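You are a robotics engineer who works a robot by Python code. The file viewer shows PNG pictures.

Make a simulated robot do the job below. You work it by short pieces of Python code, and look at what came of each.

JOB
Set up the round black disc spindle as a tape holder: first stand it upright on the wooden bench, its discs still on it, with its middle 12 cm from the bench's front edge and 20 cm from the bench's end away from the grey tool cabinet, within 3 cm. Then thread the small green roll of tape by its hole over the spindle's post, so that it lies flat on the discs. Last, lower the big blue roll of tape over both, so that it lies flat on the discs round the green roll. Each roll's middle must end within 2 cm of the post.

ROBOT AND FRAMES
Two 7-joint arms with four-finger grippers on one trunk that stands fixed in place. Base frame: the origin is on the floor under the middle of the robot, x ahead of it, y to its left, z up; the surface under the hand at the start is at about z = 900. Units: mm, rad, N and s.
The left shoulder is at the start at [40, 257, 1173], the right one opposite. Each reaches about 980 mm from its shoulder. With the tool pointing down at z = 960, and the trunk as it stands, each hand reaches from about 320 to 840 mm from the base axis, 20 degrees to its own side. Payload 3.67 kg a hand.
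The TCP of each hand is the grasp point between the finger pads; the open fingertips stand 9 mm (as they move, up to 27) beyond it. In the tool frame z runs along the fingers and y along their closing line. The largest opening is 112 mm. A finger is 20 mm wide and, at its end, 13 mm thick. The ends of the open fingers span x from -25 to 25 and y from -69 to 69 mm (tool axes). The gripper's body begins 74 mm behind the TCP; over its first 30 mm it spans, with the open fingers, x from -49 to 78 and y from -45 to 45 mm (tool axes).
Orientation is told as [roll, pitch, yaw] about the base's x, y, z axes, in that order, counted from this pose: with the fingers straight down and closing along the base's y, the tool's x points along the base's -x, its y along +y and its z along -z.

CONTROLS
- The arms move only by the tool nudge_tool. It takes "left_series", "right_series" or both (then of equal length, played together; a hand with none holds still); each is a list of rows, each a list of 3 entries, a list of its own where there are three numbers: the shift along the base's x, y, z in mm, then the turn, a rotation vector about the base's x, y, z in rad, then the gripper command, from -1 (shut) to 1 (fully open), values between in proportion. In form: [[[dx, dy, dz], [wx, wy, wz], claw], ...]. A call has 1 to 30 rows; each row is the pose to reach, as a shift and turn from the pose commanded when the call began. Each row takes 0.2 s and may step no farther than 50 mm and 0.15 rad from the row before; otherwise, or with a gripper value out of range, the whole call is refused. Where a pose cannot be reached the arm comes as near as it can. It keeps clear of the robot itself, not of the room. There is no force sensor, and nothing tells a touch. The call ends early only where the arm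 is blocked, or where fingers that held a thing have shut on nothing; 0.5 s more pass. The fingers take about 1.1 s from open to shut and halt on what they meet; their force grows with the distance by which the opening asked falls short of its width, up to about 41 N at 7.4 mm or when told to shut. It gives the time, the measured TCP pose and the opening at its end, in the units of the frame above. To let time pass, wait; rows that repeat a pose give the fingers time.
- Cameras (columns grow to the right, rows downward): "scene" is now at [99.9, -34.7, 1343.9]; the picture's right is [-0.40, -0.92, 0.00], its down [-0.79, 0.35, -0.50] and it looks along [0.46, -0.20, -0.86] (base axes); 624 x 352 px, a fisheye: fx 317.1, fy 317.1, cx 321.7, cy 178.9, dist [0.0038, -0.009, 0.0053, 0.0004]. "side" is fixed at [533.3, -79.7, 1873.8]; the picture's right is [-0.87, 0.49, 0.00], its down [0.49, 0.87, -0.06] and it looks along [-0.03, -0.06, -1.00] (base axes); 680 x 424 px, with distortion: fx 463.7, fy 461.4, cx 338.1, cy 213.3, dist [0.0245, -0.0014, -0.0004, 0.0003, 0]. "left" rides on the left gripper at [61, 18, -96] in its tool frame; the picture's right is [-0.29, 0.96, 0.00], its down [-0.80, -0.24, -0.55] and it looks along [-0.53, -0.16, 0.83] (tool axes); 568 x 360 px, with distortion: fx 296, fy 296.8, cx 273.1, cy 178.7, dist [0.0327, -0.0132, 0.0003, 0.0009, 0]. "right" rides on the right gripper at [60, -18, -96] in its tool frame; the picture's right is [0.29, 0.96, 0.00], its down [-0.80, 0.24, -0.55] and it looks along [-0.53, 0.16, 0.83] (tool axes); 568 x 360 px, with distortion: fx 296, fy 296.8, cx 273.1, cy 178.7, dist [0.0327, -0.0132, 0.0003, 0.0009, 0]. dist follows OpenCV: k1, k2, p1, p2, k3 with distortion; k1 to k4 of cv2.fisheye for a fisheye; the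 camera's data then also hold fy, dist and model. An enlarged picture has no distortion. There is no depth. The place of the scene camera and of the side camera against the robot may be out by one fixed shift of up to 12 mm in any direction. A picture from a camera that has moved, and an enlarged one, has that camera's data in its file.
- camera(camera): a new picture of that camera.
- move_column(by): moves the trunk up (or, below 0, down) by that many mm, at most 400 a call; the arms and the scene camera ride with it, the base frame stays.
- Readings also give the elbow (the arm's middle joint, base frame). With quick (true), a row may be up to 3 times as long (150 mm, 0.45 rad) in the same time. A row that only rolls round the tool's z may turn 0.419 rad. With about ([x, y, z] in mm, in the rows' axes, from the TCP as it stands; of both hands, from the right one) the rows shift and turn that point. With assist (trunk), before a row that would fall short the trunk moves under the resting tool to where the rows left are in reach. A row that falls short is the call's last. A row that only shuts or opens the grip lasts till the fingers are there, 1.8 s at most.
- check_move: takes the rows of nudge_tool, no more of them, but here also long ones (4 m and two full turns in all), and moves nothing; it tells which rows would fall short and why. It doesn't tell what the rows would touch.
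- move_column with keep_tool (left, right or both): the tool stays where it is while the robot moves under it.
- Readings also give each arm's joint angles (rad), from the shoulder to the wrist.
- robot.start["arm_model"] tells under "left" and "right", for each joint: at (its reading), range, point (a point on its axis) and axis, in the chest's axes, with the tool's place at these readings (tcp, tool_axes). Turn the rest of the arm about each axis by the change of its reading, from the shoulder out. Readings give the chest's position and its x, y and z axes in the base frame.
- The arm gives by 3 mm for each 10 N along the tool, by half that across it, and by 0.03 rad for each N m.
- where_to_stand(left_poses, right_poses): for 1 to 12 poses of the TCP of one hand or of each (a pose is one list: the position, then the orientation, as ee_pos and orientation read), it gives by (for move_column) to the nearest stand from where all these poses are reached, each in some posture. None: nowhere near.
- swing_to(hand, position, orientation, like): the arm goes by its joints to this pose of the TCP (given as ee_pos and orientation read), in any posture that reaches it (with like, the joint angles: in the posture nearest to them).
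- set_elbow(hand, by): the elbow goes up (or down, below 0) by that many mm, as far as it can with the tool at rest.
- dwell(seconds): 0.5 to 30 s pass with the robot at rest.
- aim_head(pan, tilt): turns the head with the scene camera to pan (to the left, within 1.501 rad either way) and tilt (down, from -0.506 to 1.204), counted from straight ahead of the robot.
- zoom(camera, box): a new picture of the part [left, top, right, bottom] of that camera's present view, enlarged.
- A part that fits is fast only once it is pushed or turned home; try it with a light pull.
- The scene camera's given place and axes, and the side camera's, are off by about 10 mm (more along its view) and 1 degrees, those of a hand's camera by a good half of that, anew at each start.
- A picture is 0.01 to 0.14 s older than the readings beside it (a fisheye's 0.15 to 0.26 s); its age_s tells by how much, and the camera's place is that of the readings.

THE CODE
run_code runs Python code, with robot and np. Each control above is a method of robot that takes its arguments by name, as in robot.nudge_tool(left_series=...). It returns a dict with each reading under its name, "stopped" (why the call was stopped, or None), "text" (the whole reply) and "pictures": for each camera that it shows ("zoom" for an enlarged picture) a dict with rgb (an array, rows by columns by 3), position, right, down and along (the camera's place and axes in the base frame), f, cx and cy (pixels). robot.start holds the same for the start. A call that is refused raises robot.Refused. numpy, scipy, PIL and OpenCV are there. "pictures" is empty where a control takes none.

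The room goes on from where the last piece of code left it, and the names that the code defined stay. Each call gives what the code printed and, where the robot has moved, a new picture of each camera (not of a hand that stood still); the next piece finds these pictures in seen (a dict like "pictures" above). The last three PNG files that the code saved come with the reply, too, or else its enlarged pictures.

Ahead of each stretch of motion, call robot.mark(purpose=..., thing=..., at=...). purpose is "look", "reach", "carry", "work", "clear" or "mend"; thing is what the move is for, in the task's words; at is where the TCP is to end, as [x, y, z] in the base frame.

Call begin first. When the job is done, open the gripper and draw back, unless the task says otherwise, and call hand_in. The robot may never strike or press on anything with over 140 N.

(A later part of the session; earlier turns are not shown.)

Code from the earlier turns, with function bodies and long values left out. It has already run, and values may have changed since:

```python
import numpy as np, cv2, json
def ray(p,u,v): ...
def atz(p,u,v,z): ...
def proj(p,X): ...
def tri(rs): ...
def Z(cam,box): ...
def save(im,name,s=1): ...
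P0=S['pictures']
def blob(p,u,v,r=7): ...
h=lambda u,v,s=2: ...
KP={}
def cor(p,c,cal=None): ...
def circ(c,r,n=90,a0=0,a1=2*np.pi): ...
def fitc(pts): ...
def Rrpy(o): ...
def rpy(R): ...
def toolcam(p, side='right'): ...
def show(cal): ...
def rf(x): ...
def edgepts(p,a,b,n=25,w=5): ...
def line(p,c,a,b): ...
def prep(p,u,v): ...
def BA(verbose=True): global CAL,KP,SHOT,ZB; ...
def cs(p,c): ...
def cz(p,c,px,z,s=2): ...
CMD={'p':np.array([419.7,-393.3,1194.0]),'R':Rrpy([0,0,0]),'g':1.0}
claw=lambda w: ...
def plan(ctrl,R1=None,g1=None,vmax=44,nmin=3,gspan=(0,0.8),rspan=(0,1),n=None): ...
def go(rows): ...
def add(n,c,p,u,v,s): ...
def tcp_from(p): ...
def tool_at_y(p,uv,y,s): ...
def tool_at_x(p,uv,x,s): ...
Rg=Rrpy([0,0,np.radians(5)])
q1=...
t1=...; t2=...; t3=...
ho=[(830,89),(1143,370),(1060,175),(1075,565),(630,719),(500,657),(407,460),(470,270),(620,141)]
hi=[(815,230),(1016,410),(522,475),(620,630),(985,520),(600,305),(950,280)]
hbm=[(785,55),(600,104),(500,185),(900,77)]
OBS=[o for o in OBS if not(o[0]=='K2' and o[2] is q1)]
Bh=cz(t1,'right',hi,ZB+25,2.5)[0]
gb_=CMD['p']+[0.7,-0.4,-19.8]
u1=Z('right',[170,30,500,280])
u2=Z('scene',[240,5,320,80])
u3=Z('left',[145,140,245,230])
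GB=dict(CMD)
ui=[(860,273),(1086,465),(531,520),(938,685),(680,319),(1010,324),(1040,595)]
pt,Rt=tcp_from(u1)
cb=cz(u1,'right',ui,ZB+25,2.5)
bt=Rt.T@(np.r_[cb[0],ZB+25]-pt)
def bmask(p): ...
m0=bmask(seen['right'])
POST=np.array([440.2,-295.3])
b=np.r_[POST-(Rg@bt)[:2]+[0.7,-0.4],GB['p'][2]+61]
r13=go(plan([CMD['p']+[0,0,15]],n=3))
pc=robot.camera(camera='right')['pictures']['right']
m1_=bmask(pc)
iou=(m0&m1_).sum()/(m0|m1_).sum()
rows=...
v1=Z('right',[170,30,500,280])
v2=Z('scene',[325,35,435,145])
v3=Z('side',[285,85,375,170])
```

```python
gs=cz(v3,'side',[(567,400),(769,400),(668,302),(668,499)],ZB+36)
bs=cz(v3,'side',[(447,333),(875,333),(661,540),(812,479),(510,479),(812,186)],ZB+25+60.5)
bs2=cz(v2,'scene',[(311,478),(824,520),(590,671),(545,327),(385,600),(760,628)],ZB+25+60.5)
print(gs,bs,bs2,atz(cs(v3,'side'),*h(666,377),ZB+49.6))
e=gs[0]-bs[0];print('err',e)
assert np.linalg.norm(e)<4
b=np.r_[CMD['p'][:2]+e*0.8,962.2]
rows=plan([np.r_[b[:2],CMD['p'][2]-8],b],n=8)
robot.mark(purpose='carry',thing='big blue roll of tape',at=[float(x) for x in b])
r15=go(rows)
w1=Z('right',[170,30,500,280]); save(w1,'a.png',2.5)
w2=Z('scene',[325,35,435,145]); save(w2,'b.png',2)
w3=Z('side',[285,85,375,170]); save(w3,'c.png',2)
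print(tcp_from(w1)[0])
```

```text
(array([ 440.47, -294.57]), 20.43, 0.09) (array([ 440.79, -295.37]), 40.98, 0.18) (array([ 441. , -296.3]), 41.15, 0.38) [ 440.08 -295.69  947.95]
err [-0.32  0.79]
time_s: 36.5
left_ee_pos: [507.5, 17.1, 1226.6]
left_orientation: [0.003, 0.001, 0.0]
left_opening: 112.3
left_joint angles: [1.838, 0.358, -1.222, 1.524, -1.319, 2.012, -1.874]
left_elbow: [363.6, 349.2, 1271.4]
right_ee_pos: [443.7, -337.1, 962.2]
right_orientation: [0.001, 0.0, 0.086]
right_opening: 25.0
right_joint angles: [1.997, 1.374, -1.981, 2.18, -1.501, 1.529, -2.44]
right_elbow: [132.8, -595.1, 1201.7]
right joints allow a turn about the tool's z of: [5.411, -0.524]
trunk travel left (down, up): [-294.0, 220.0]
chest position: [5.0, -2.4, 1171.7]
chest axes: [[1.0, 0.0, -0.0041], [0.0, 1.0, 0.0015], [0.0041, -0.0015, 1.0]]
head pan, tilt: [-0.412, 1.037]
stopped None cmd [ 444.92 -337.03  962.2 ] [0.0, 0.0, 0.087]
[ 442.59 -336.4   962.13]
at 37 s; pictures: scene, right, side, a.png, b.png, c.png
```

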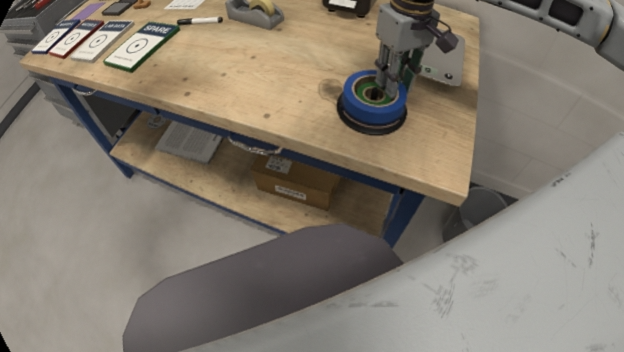

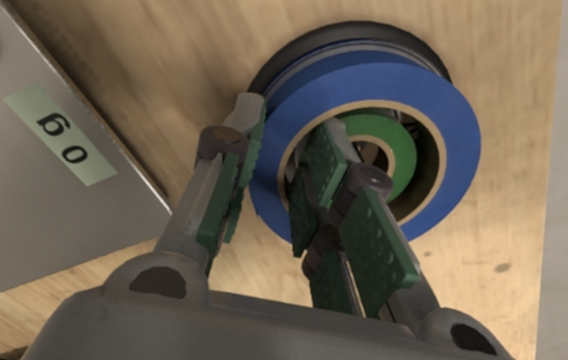

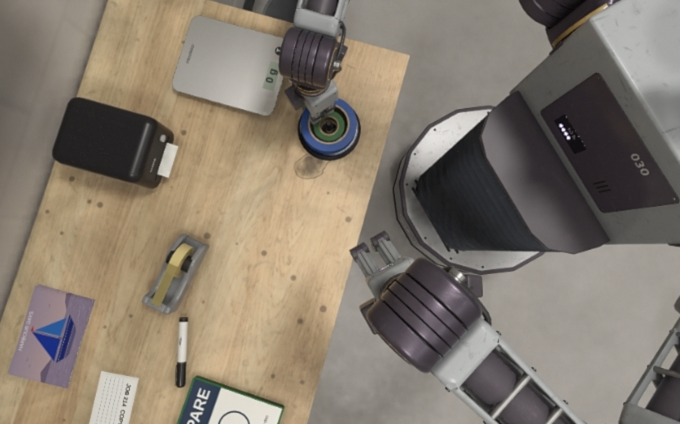

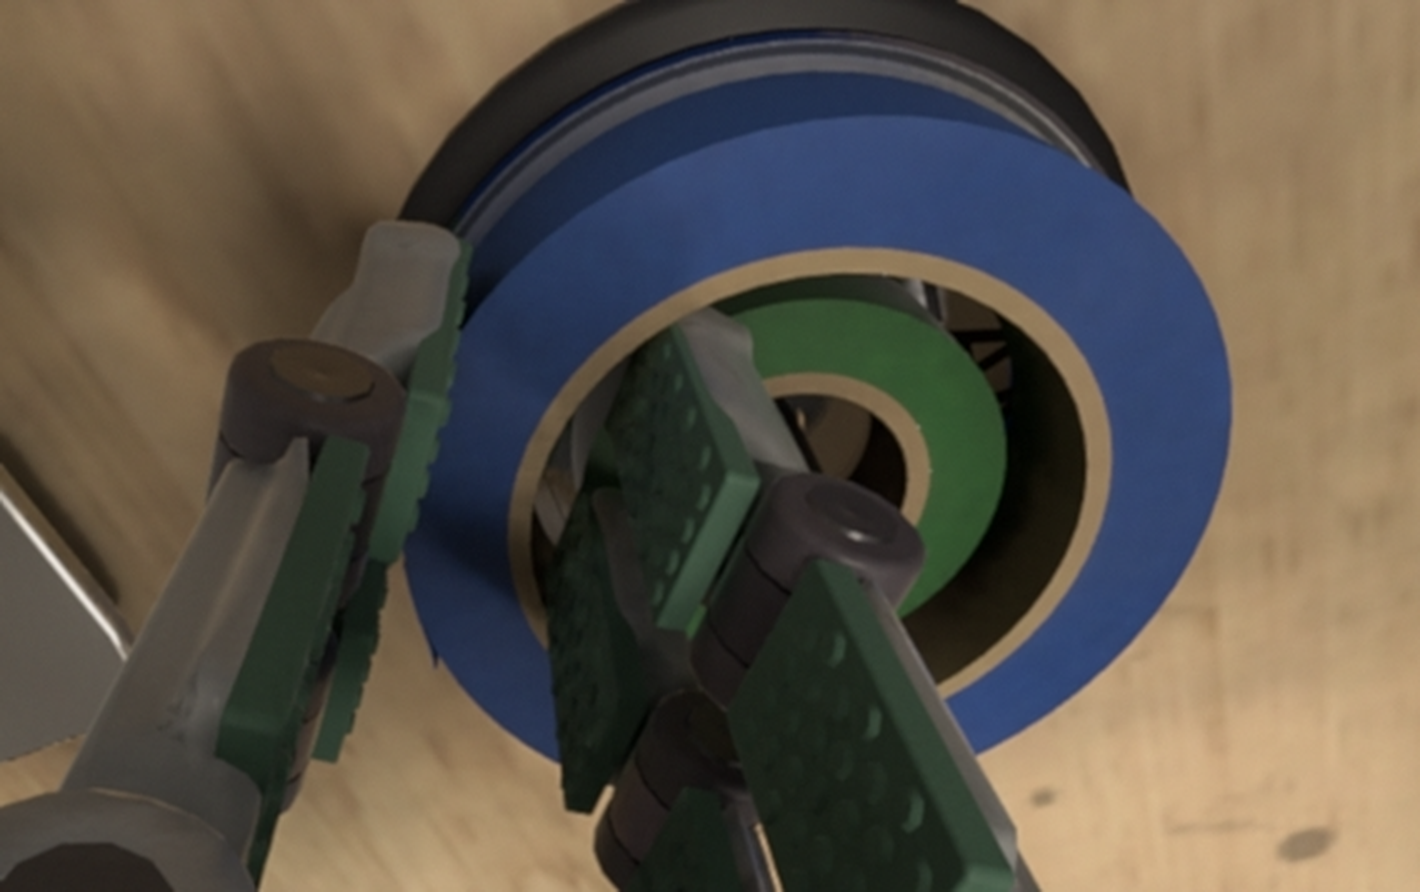

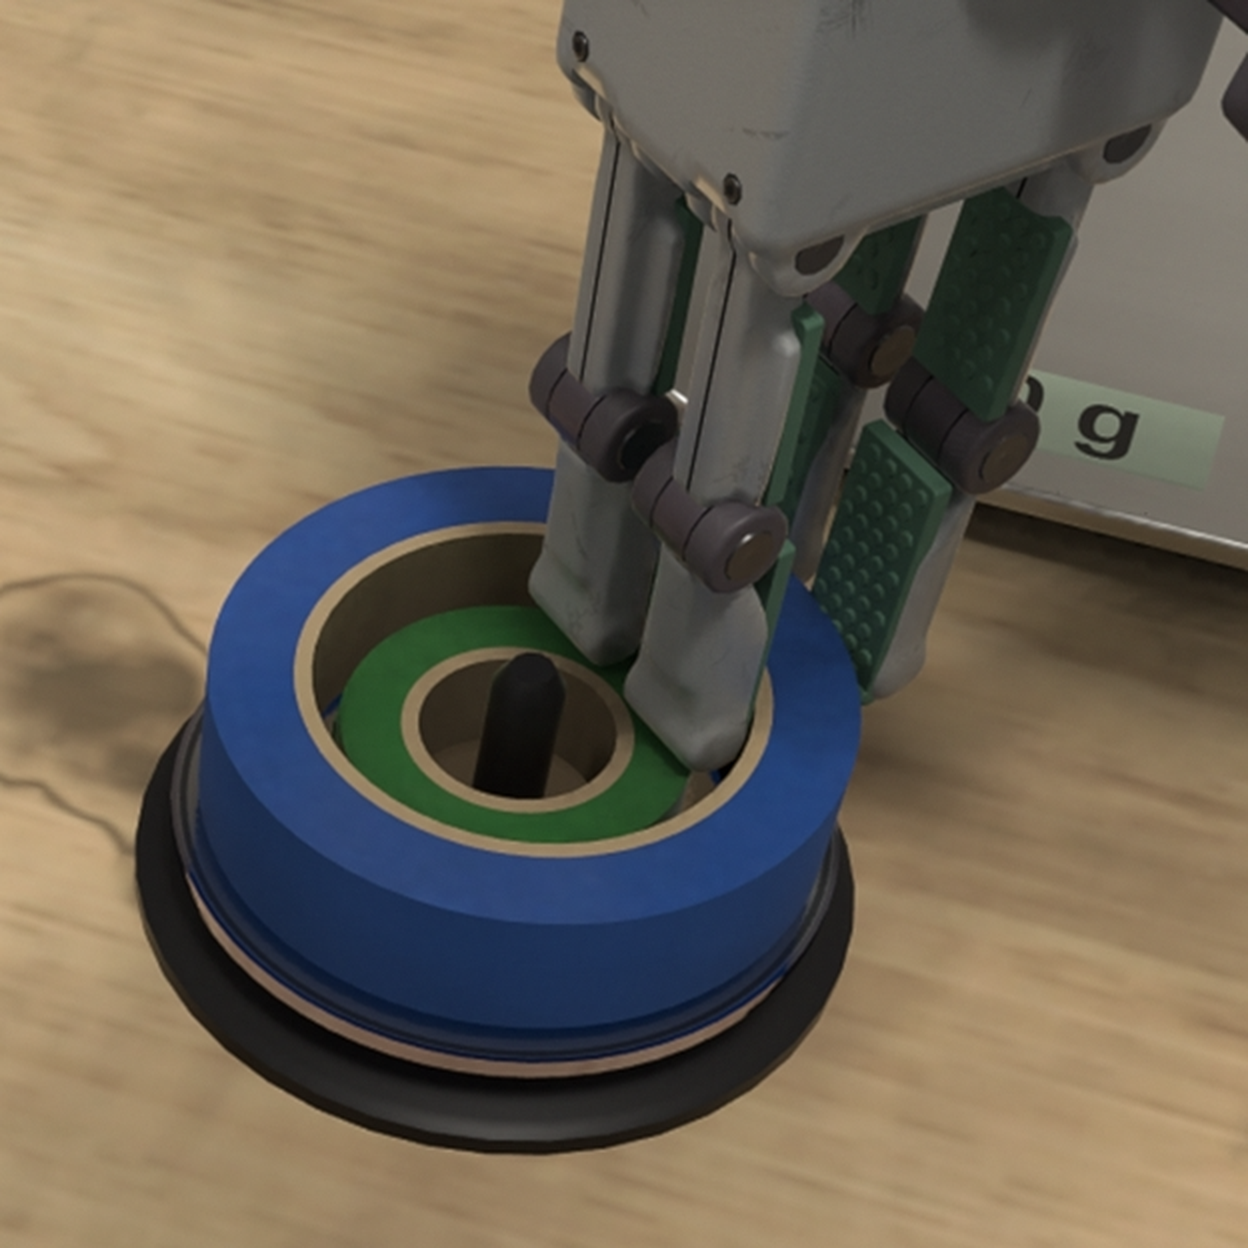

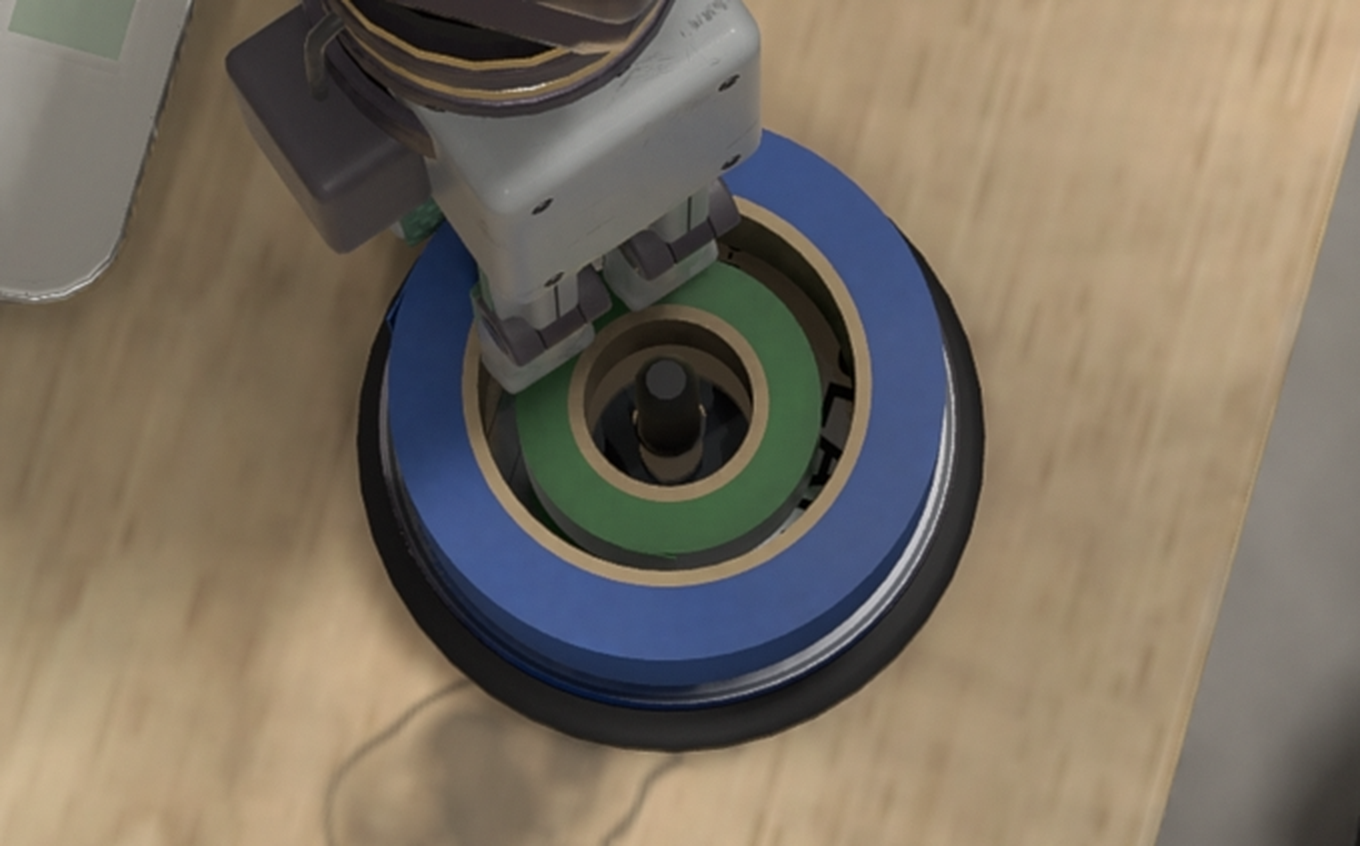

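```python
a=CMD['p'];end=a+[-10,-60,150]
robot.mark(purpose='clear',thing='big blue roll of tape',at=[float(x) for x in end])
r16=go([[[0,0,0],[0,0,0],claw(w)] for w in (23,27,33)])
rows=plan([a+[0,0,90],end],g1=1.0,n=10,gspan=(0.4,1.0))
c=robot.check_move(right_series=rows);print(c['text'])
if r16['right_opening']>30 and 'every row is in reach' in c['text']:
    r17=go(rows)
x2=Z('scene',[325,55,425,145]); save(x2,'a.png',2)
x3=Z('side',[280,40,420,190]); save(x3,'b.png',2)
x4=Z('left',[0,30,110,150]); save(x4,'c.png',2)
```

```text
time_s: 37.7
left_ee_pos: [507.6, 17.1, 1226.5]
left_orientation: [0.003, 0.001, 0.0]
left_opening: 112.3
left_joint angles: [1.838, 0.358, -1.222, 1.524, -1.321, 2.012, -1.874]
left_elbow: [363.6, 349.2, 1271.4]
right_ee_pos: [443.5, -336.8, 962.0]
right_orientation: [0.009, 0.001, 0.085]
right_opening: 32.3
right_joint angles: [1.995, 1.377, -1.979, 2.178, -1.497, 1.525, -2.443]
right_elbow: [135.1, -596.6, 1198.7]
right joints allow a turn about the tool's z of: [5.411, -0.524]
trunk travel left (down, up): [-294.0, 220.0]
chest position: [4.9, -2.3, 1171.7]
chest axes: [[1.0, 0.0, -0.004], [0.0, 1.0, 0.0014], [0.004, -0.0014, 1.0]]
head pan, tilt: [-0.412, 1.037]
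stopped None cmd [ 444.92 -337.03  962.2 ] [0.0, 0.0, 0.087]
every row is in reach
time_s: 40.1
left_ee_pos: [507.7, 17.2, 1226.5]
left_orientation: [0.003, 0.001, 0.0]
left_opening: 112.3
left_joint angles: [1.836, 0.36, -1.222, 1.525, -1.321, 2.011, -1.874]
left_elbow: [364.4, 351.9, 1271.5]
right_ee_pos: [433.6, -396.4, 1112.8]
right_orientation: [0.007, 0.001, 0.087]
right_opening: 112.2
right_joint angles: [2.194, 1.44, -1.806, 2.061, -1.312, 1.861, -2.578]
right_elbow: [105.3, -600.4, 1212.1]
right joints allow a turn about the tool's z of: [5.585, -0.349]
trunk travel left (down, up): [-294.0, 220.0]
chest position: [4.6, -2.7, 1173.0]
chest axes: [[1.0, 0.0, -0.0042], [0.0, 1.0, 0.0016], [0.0042, -0.0016, 1.0]]
head pan, tilt: [-0.412, 1.037]
stopped None cmd [ 434.92 -397.03 1112.2 ] [0.0, 0.0, 0.087]
at 40 s; pictures: scene, right, side, a.png, b.png, c.png
```

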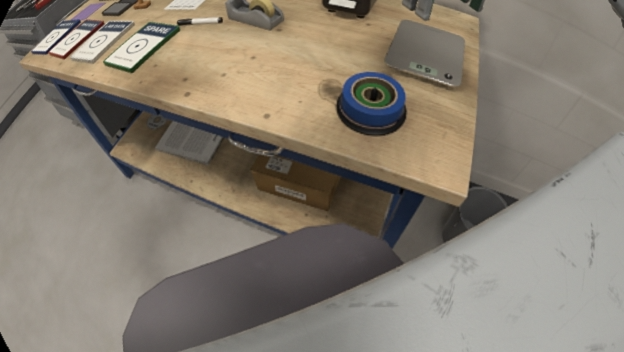

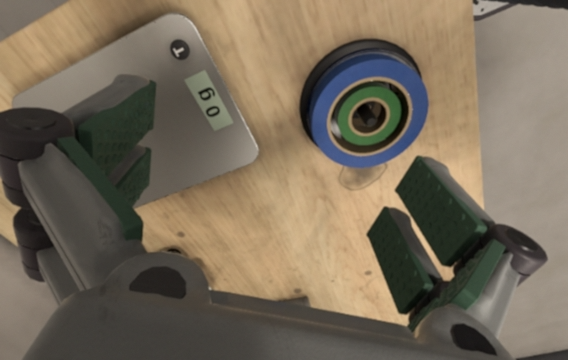

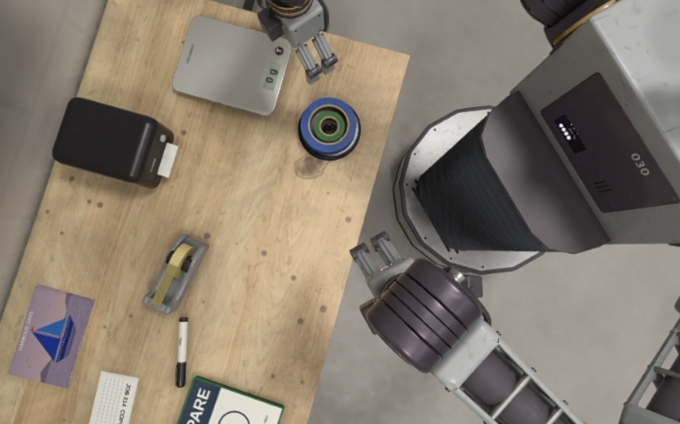

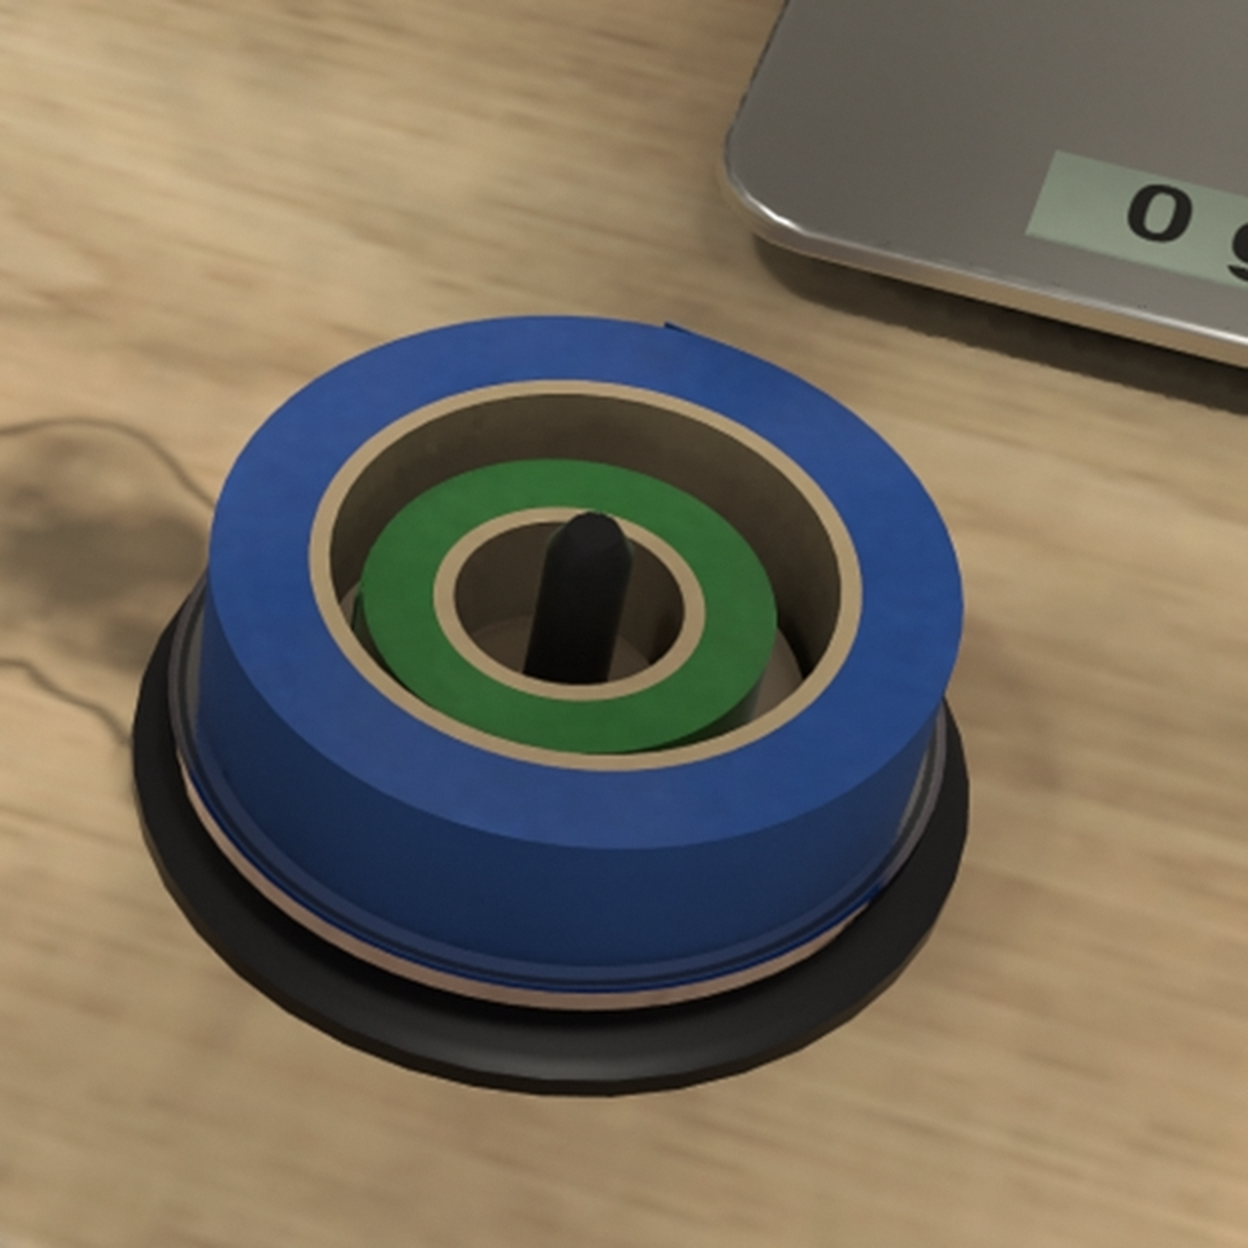

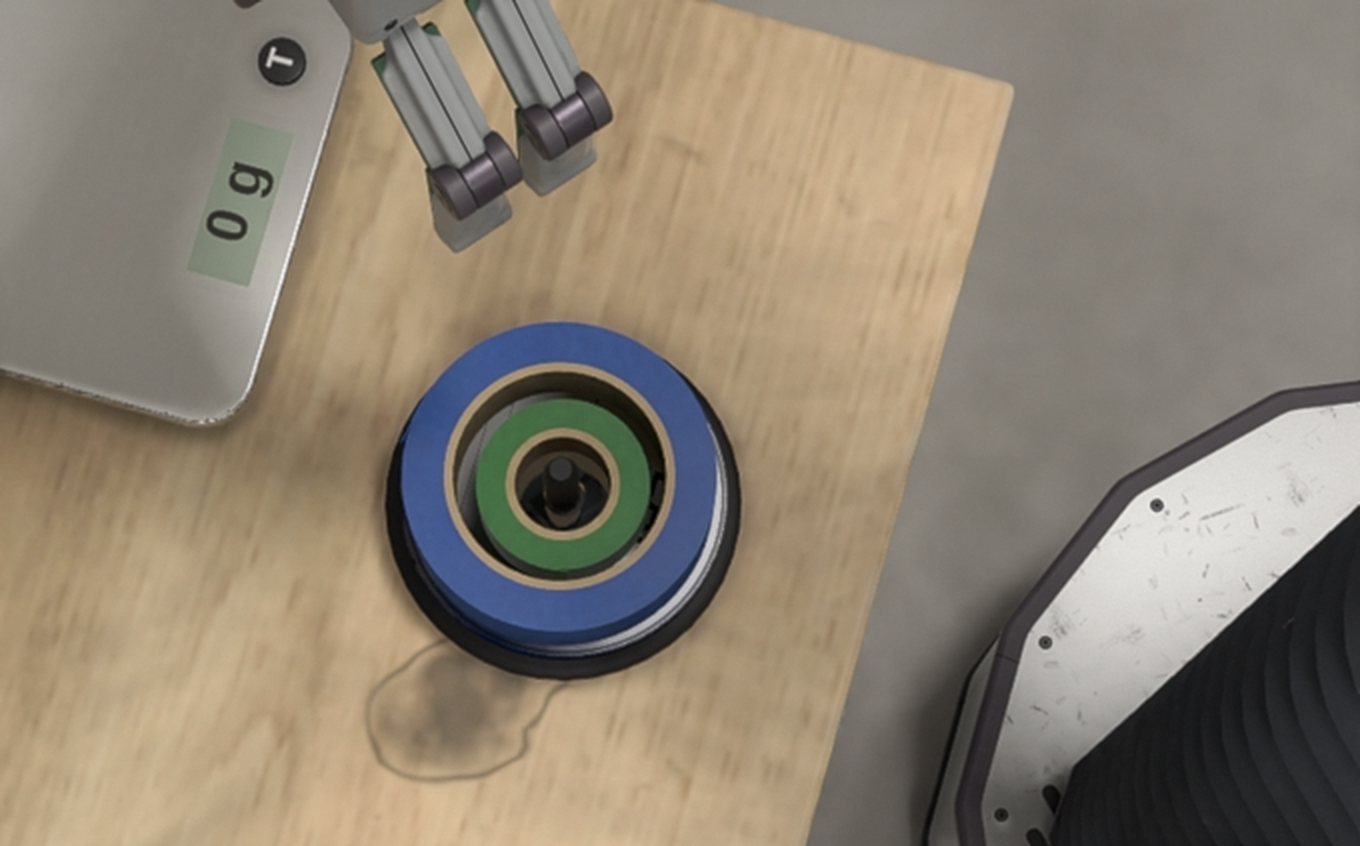

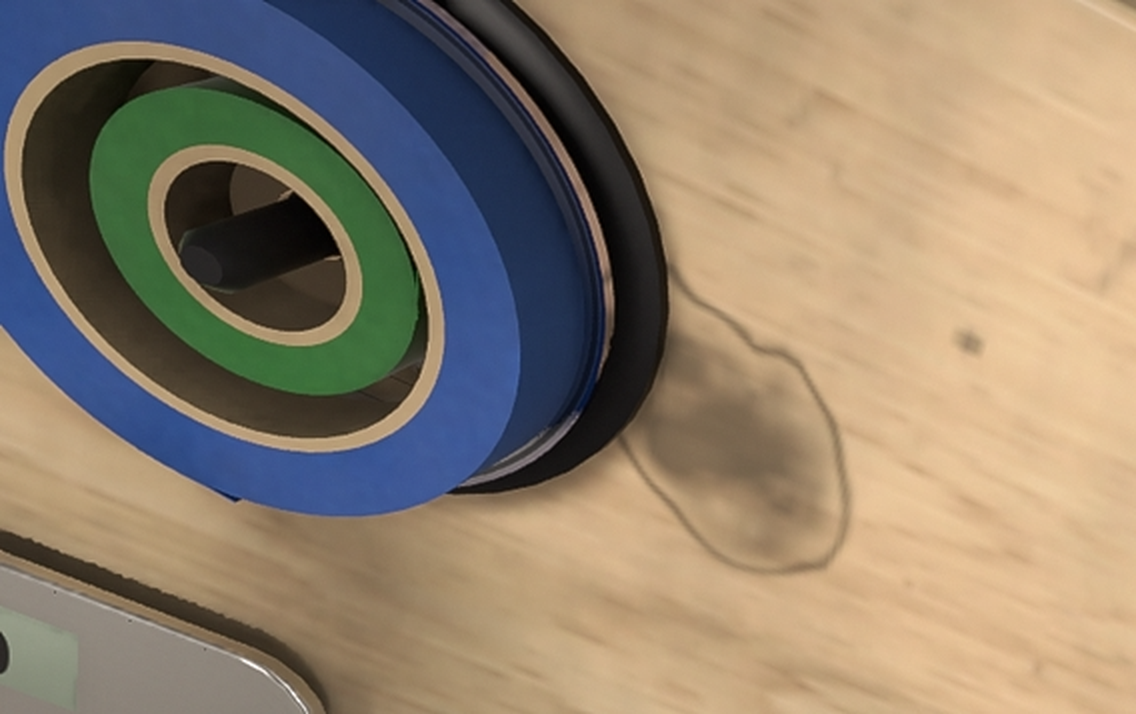

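```python
post=atz(cs(x3,'side'),*h(560,467),ZB+49.6)[:2]
gF=cz(x3,'side',[(505,484),(620,484),(562,428),(562,540)],ZB+36)
bF=cz(x3,'side',[(444,476),(676,476),(560,363),(560,589)],ZB+42)
bS=cz(x2,'scene',[(308,555),(863,595),(565,379),(612,772)],ZB+42)
gS=cz(x2,'scene',[(434,594),(706,612),(560,506),(580,701)],ZB+36)
Lf=line(seen['side'],'side',(406,68),(361,235));ef=Lf[1];ed=np.array([ef[1],-ef[0]])
rel=post-KP['C'][:2]
print('from end',rel@ef,'from front',rel@ed)
print('green off',np.linalg.norm(gF[0]-post),'blue off',np.linalg.norm(bF[0]-post));print(gF,gS,bF,bS)
save(np.vstack([P0['side']['rgb'],seen['side']['rgb']]),'a.png');save(np.vstack([P0['scene']['rgb'][:230],seen['scene']['rgb'][:230]]),'b.png',1.5)
```

```text
side [ 364.47 -200.72] 45.12053893548708 sd 0.27670886275464496 corner off 0.30277228855354393
from end 199.85807292320612 from front 120.79544319085537
green off 2.5932168317708992 blue off 1.0918461815090827
(array([ 440.59, -293.13]), 20.48, 0.11) (array([ 440.33, -293.12]), 20.45, 0.08) (array([ 440.6 , -294.76]), 41.07, 0.21) (array([ 440.48, -294.7 ]), 41.2, 0.05)
at 40 s; pictures: a.png, b.png
```

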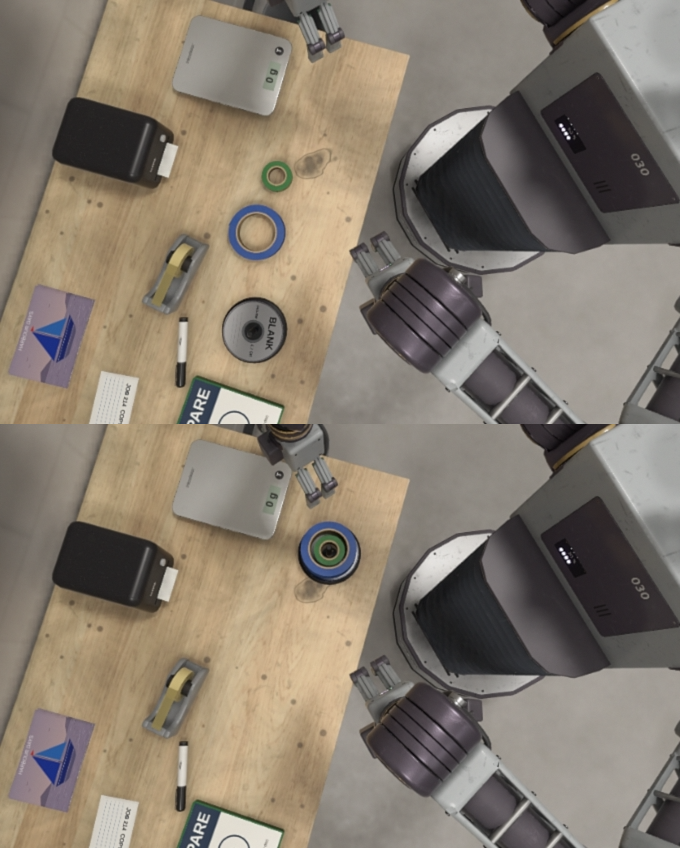

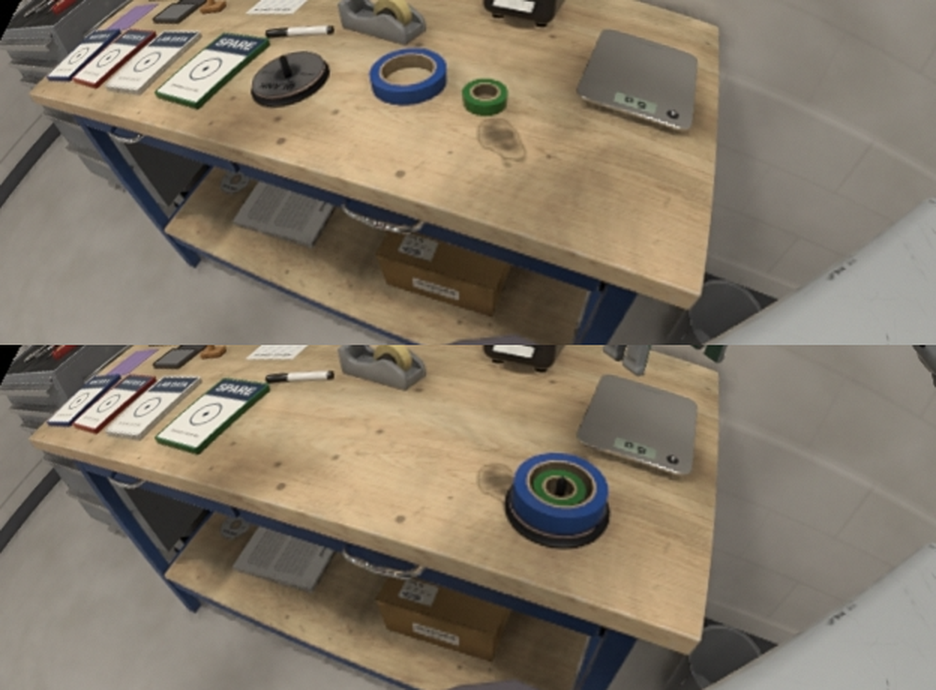

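Request:
hand_in()

```text
Handed in.
```

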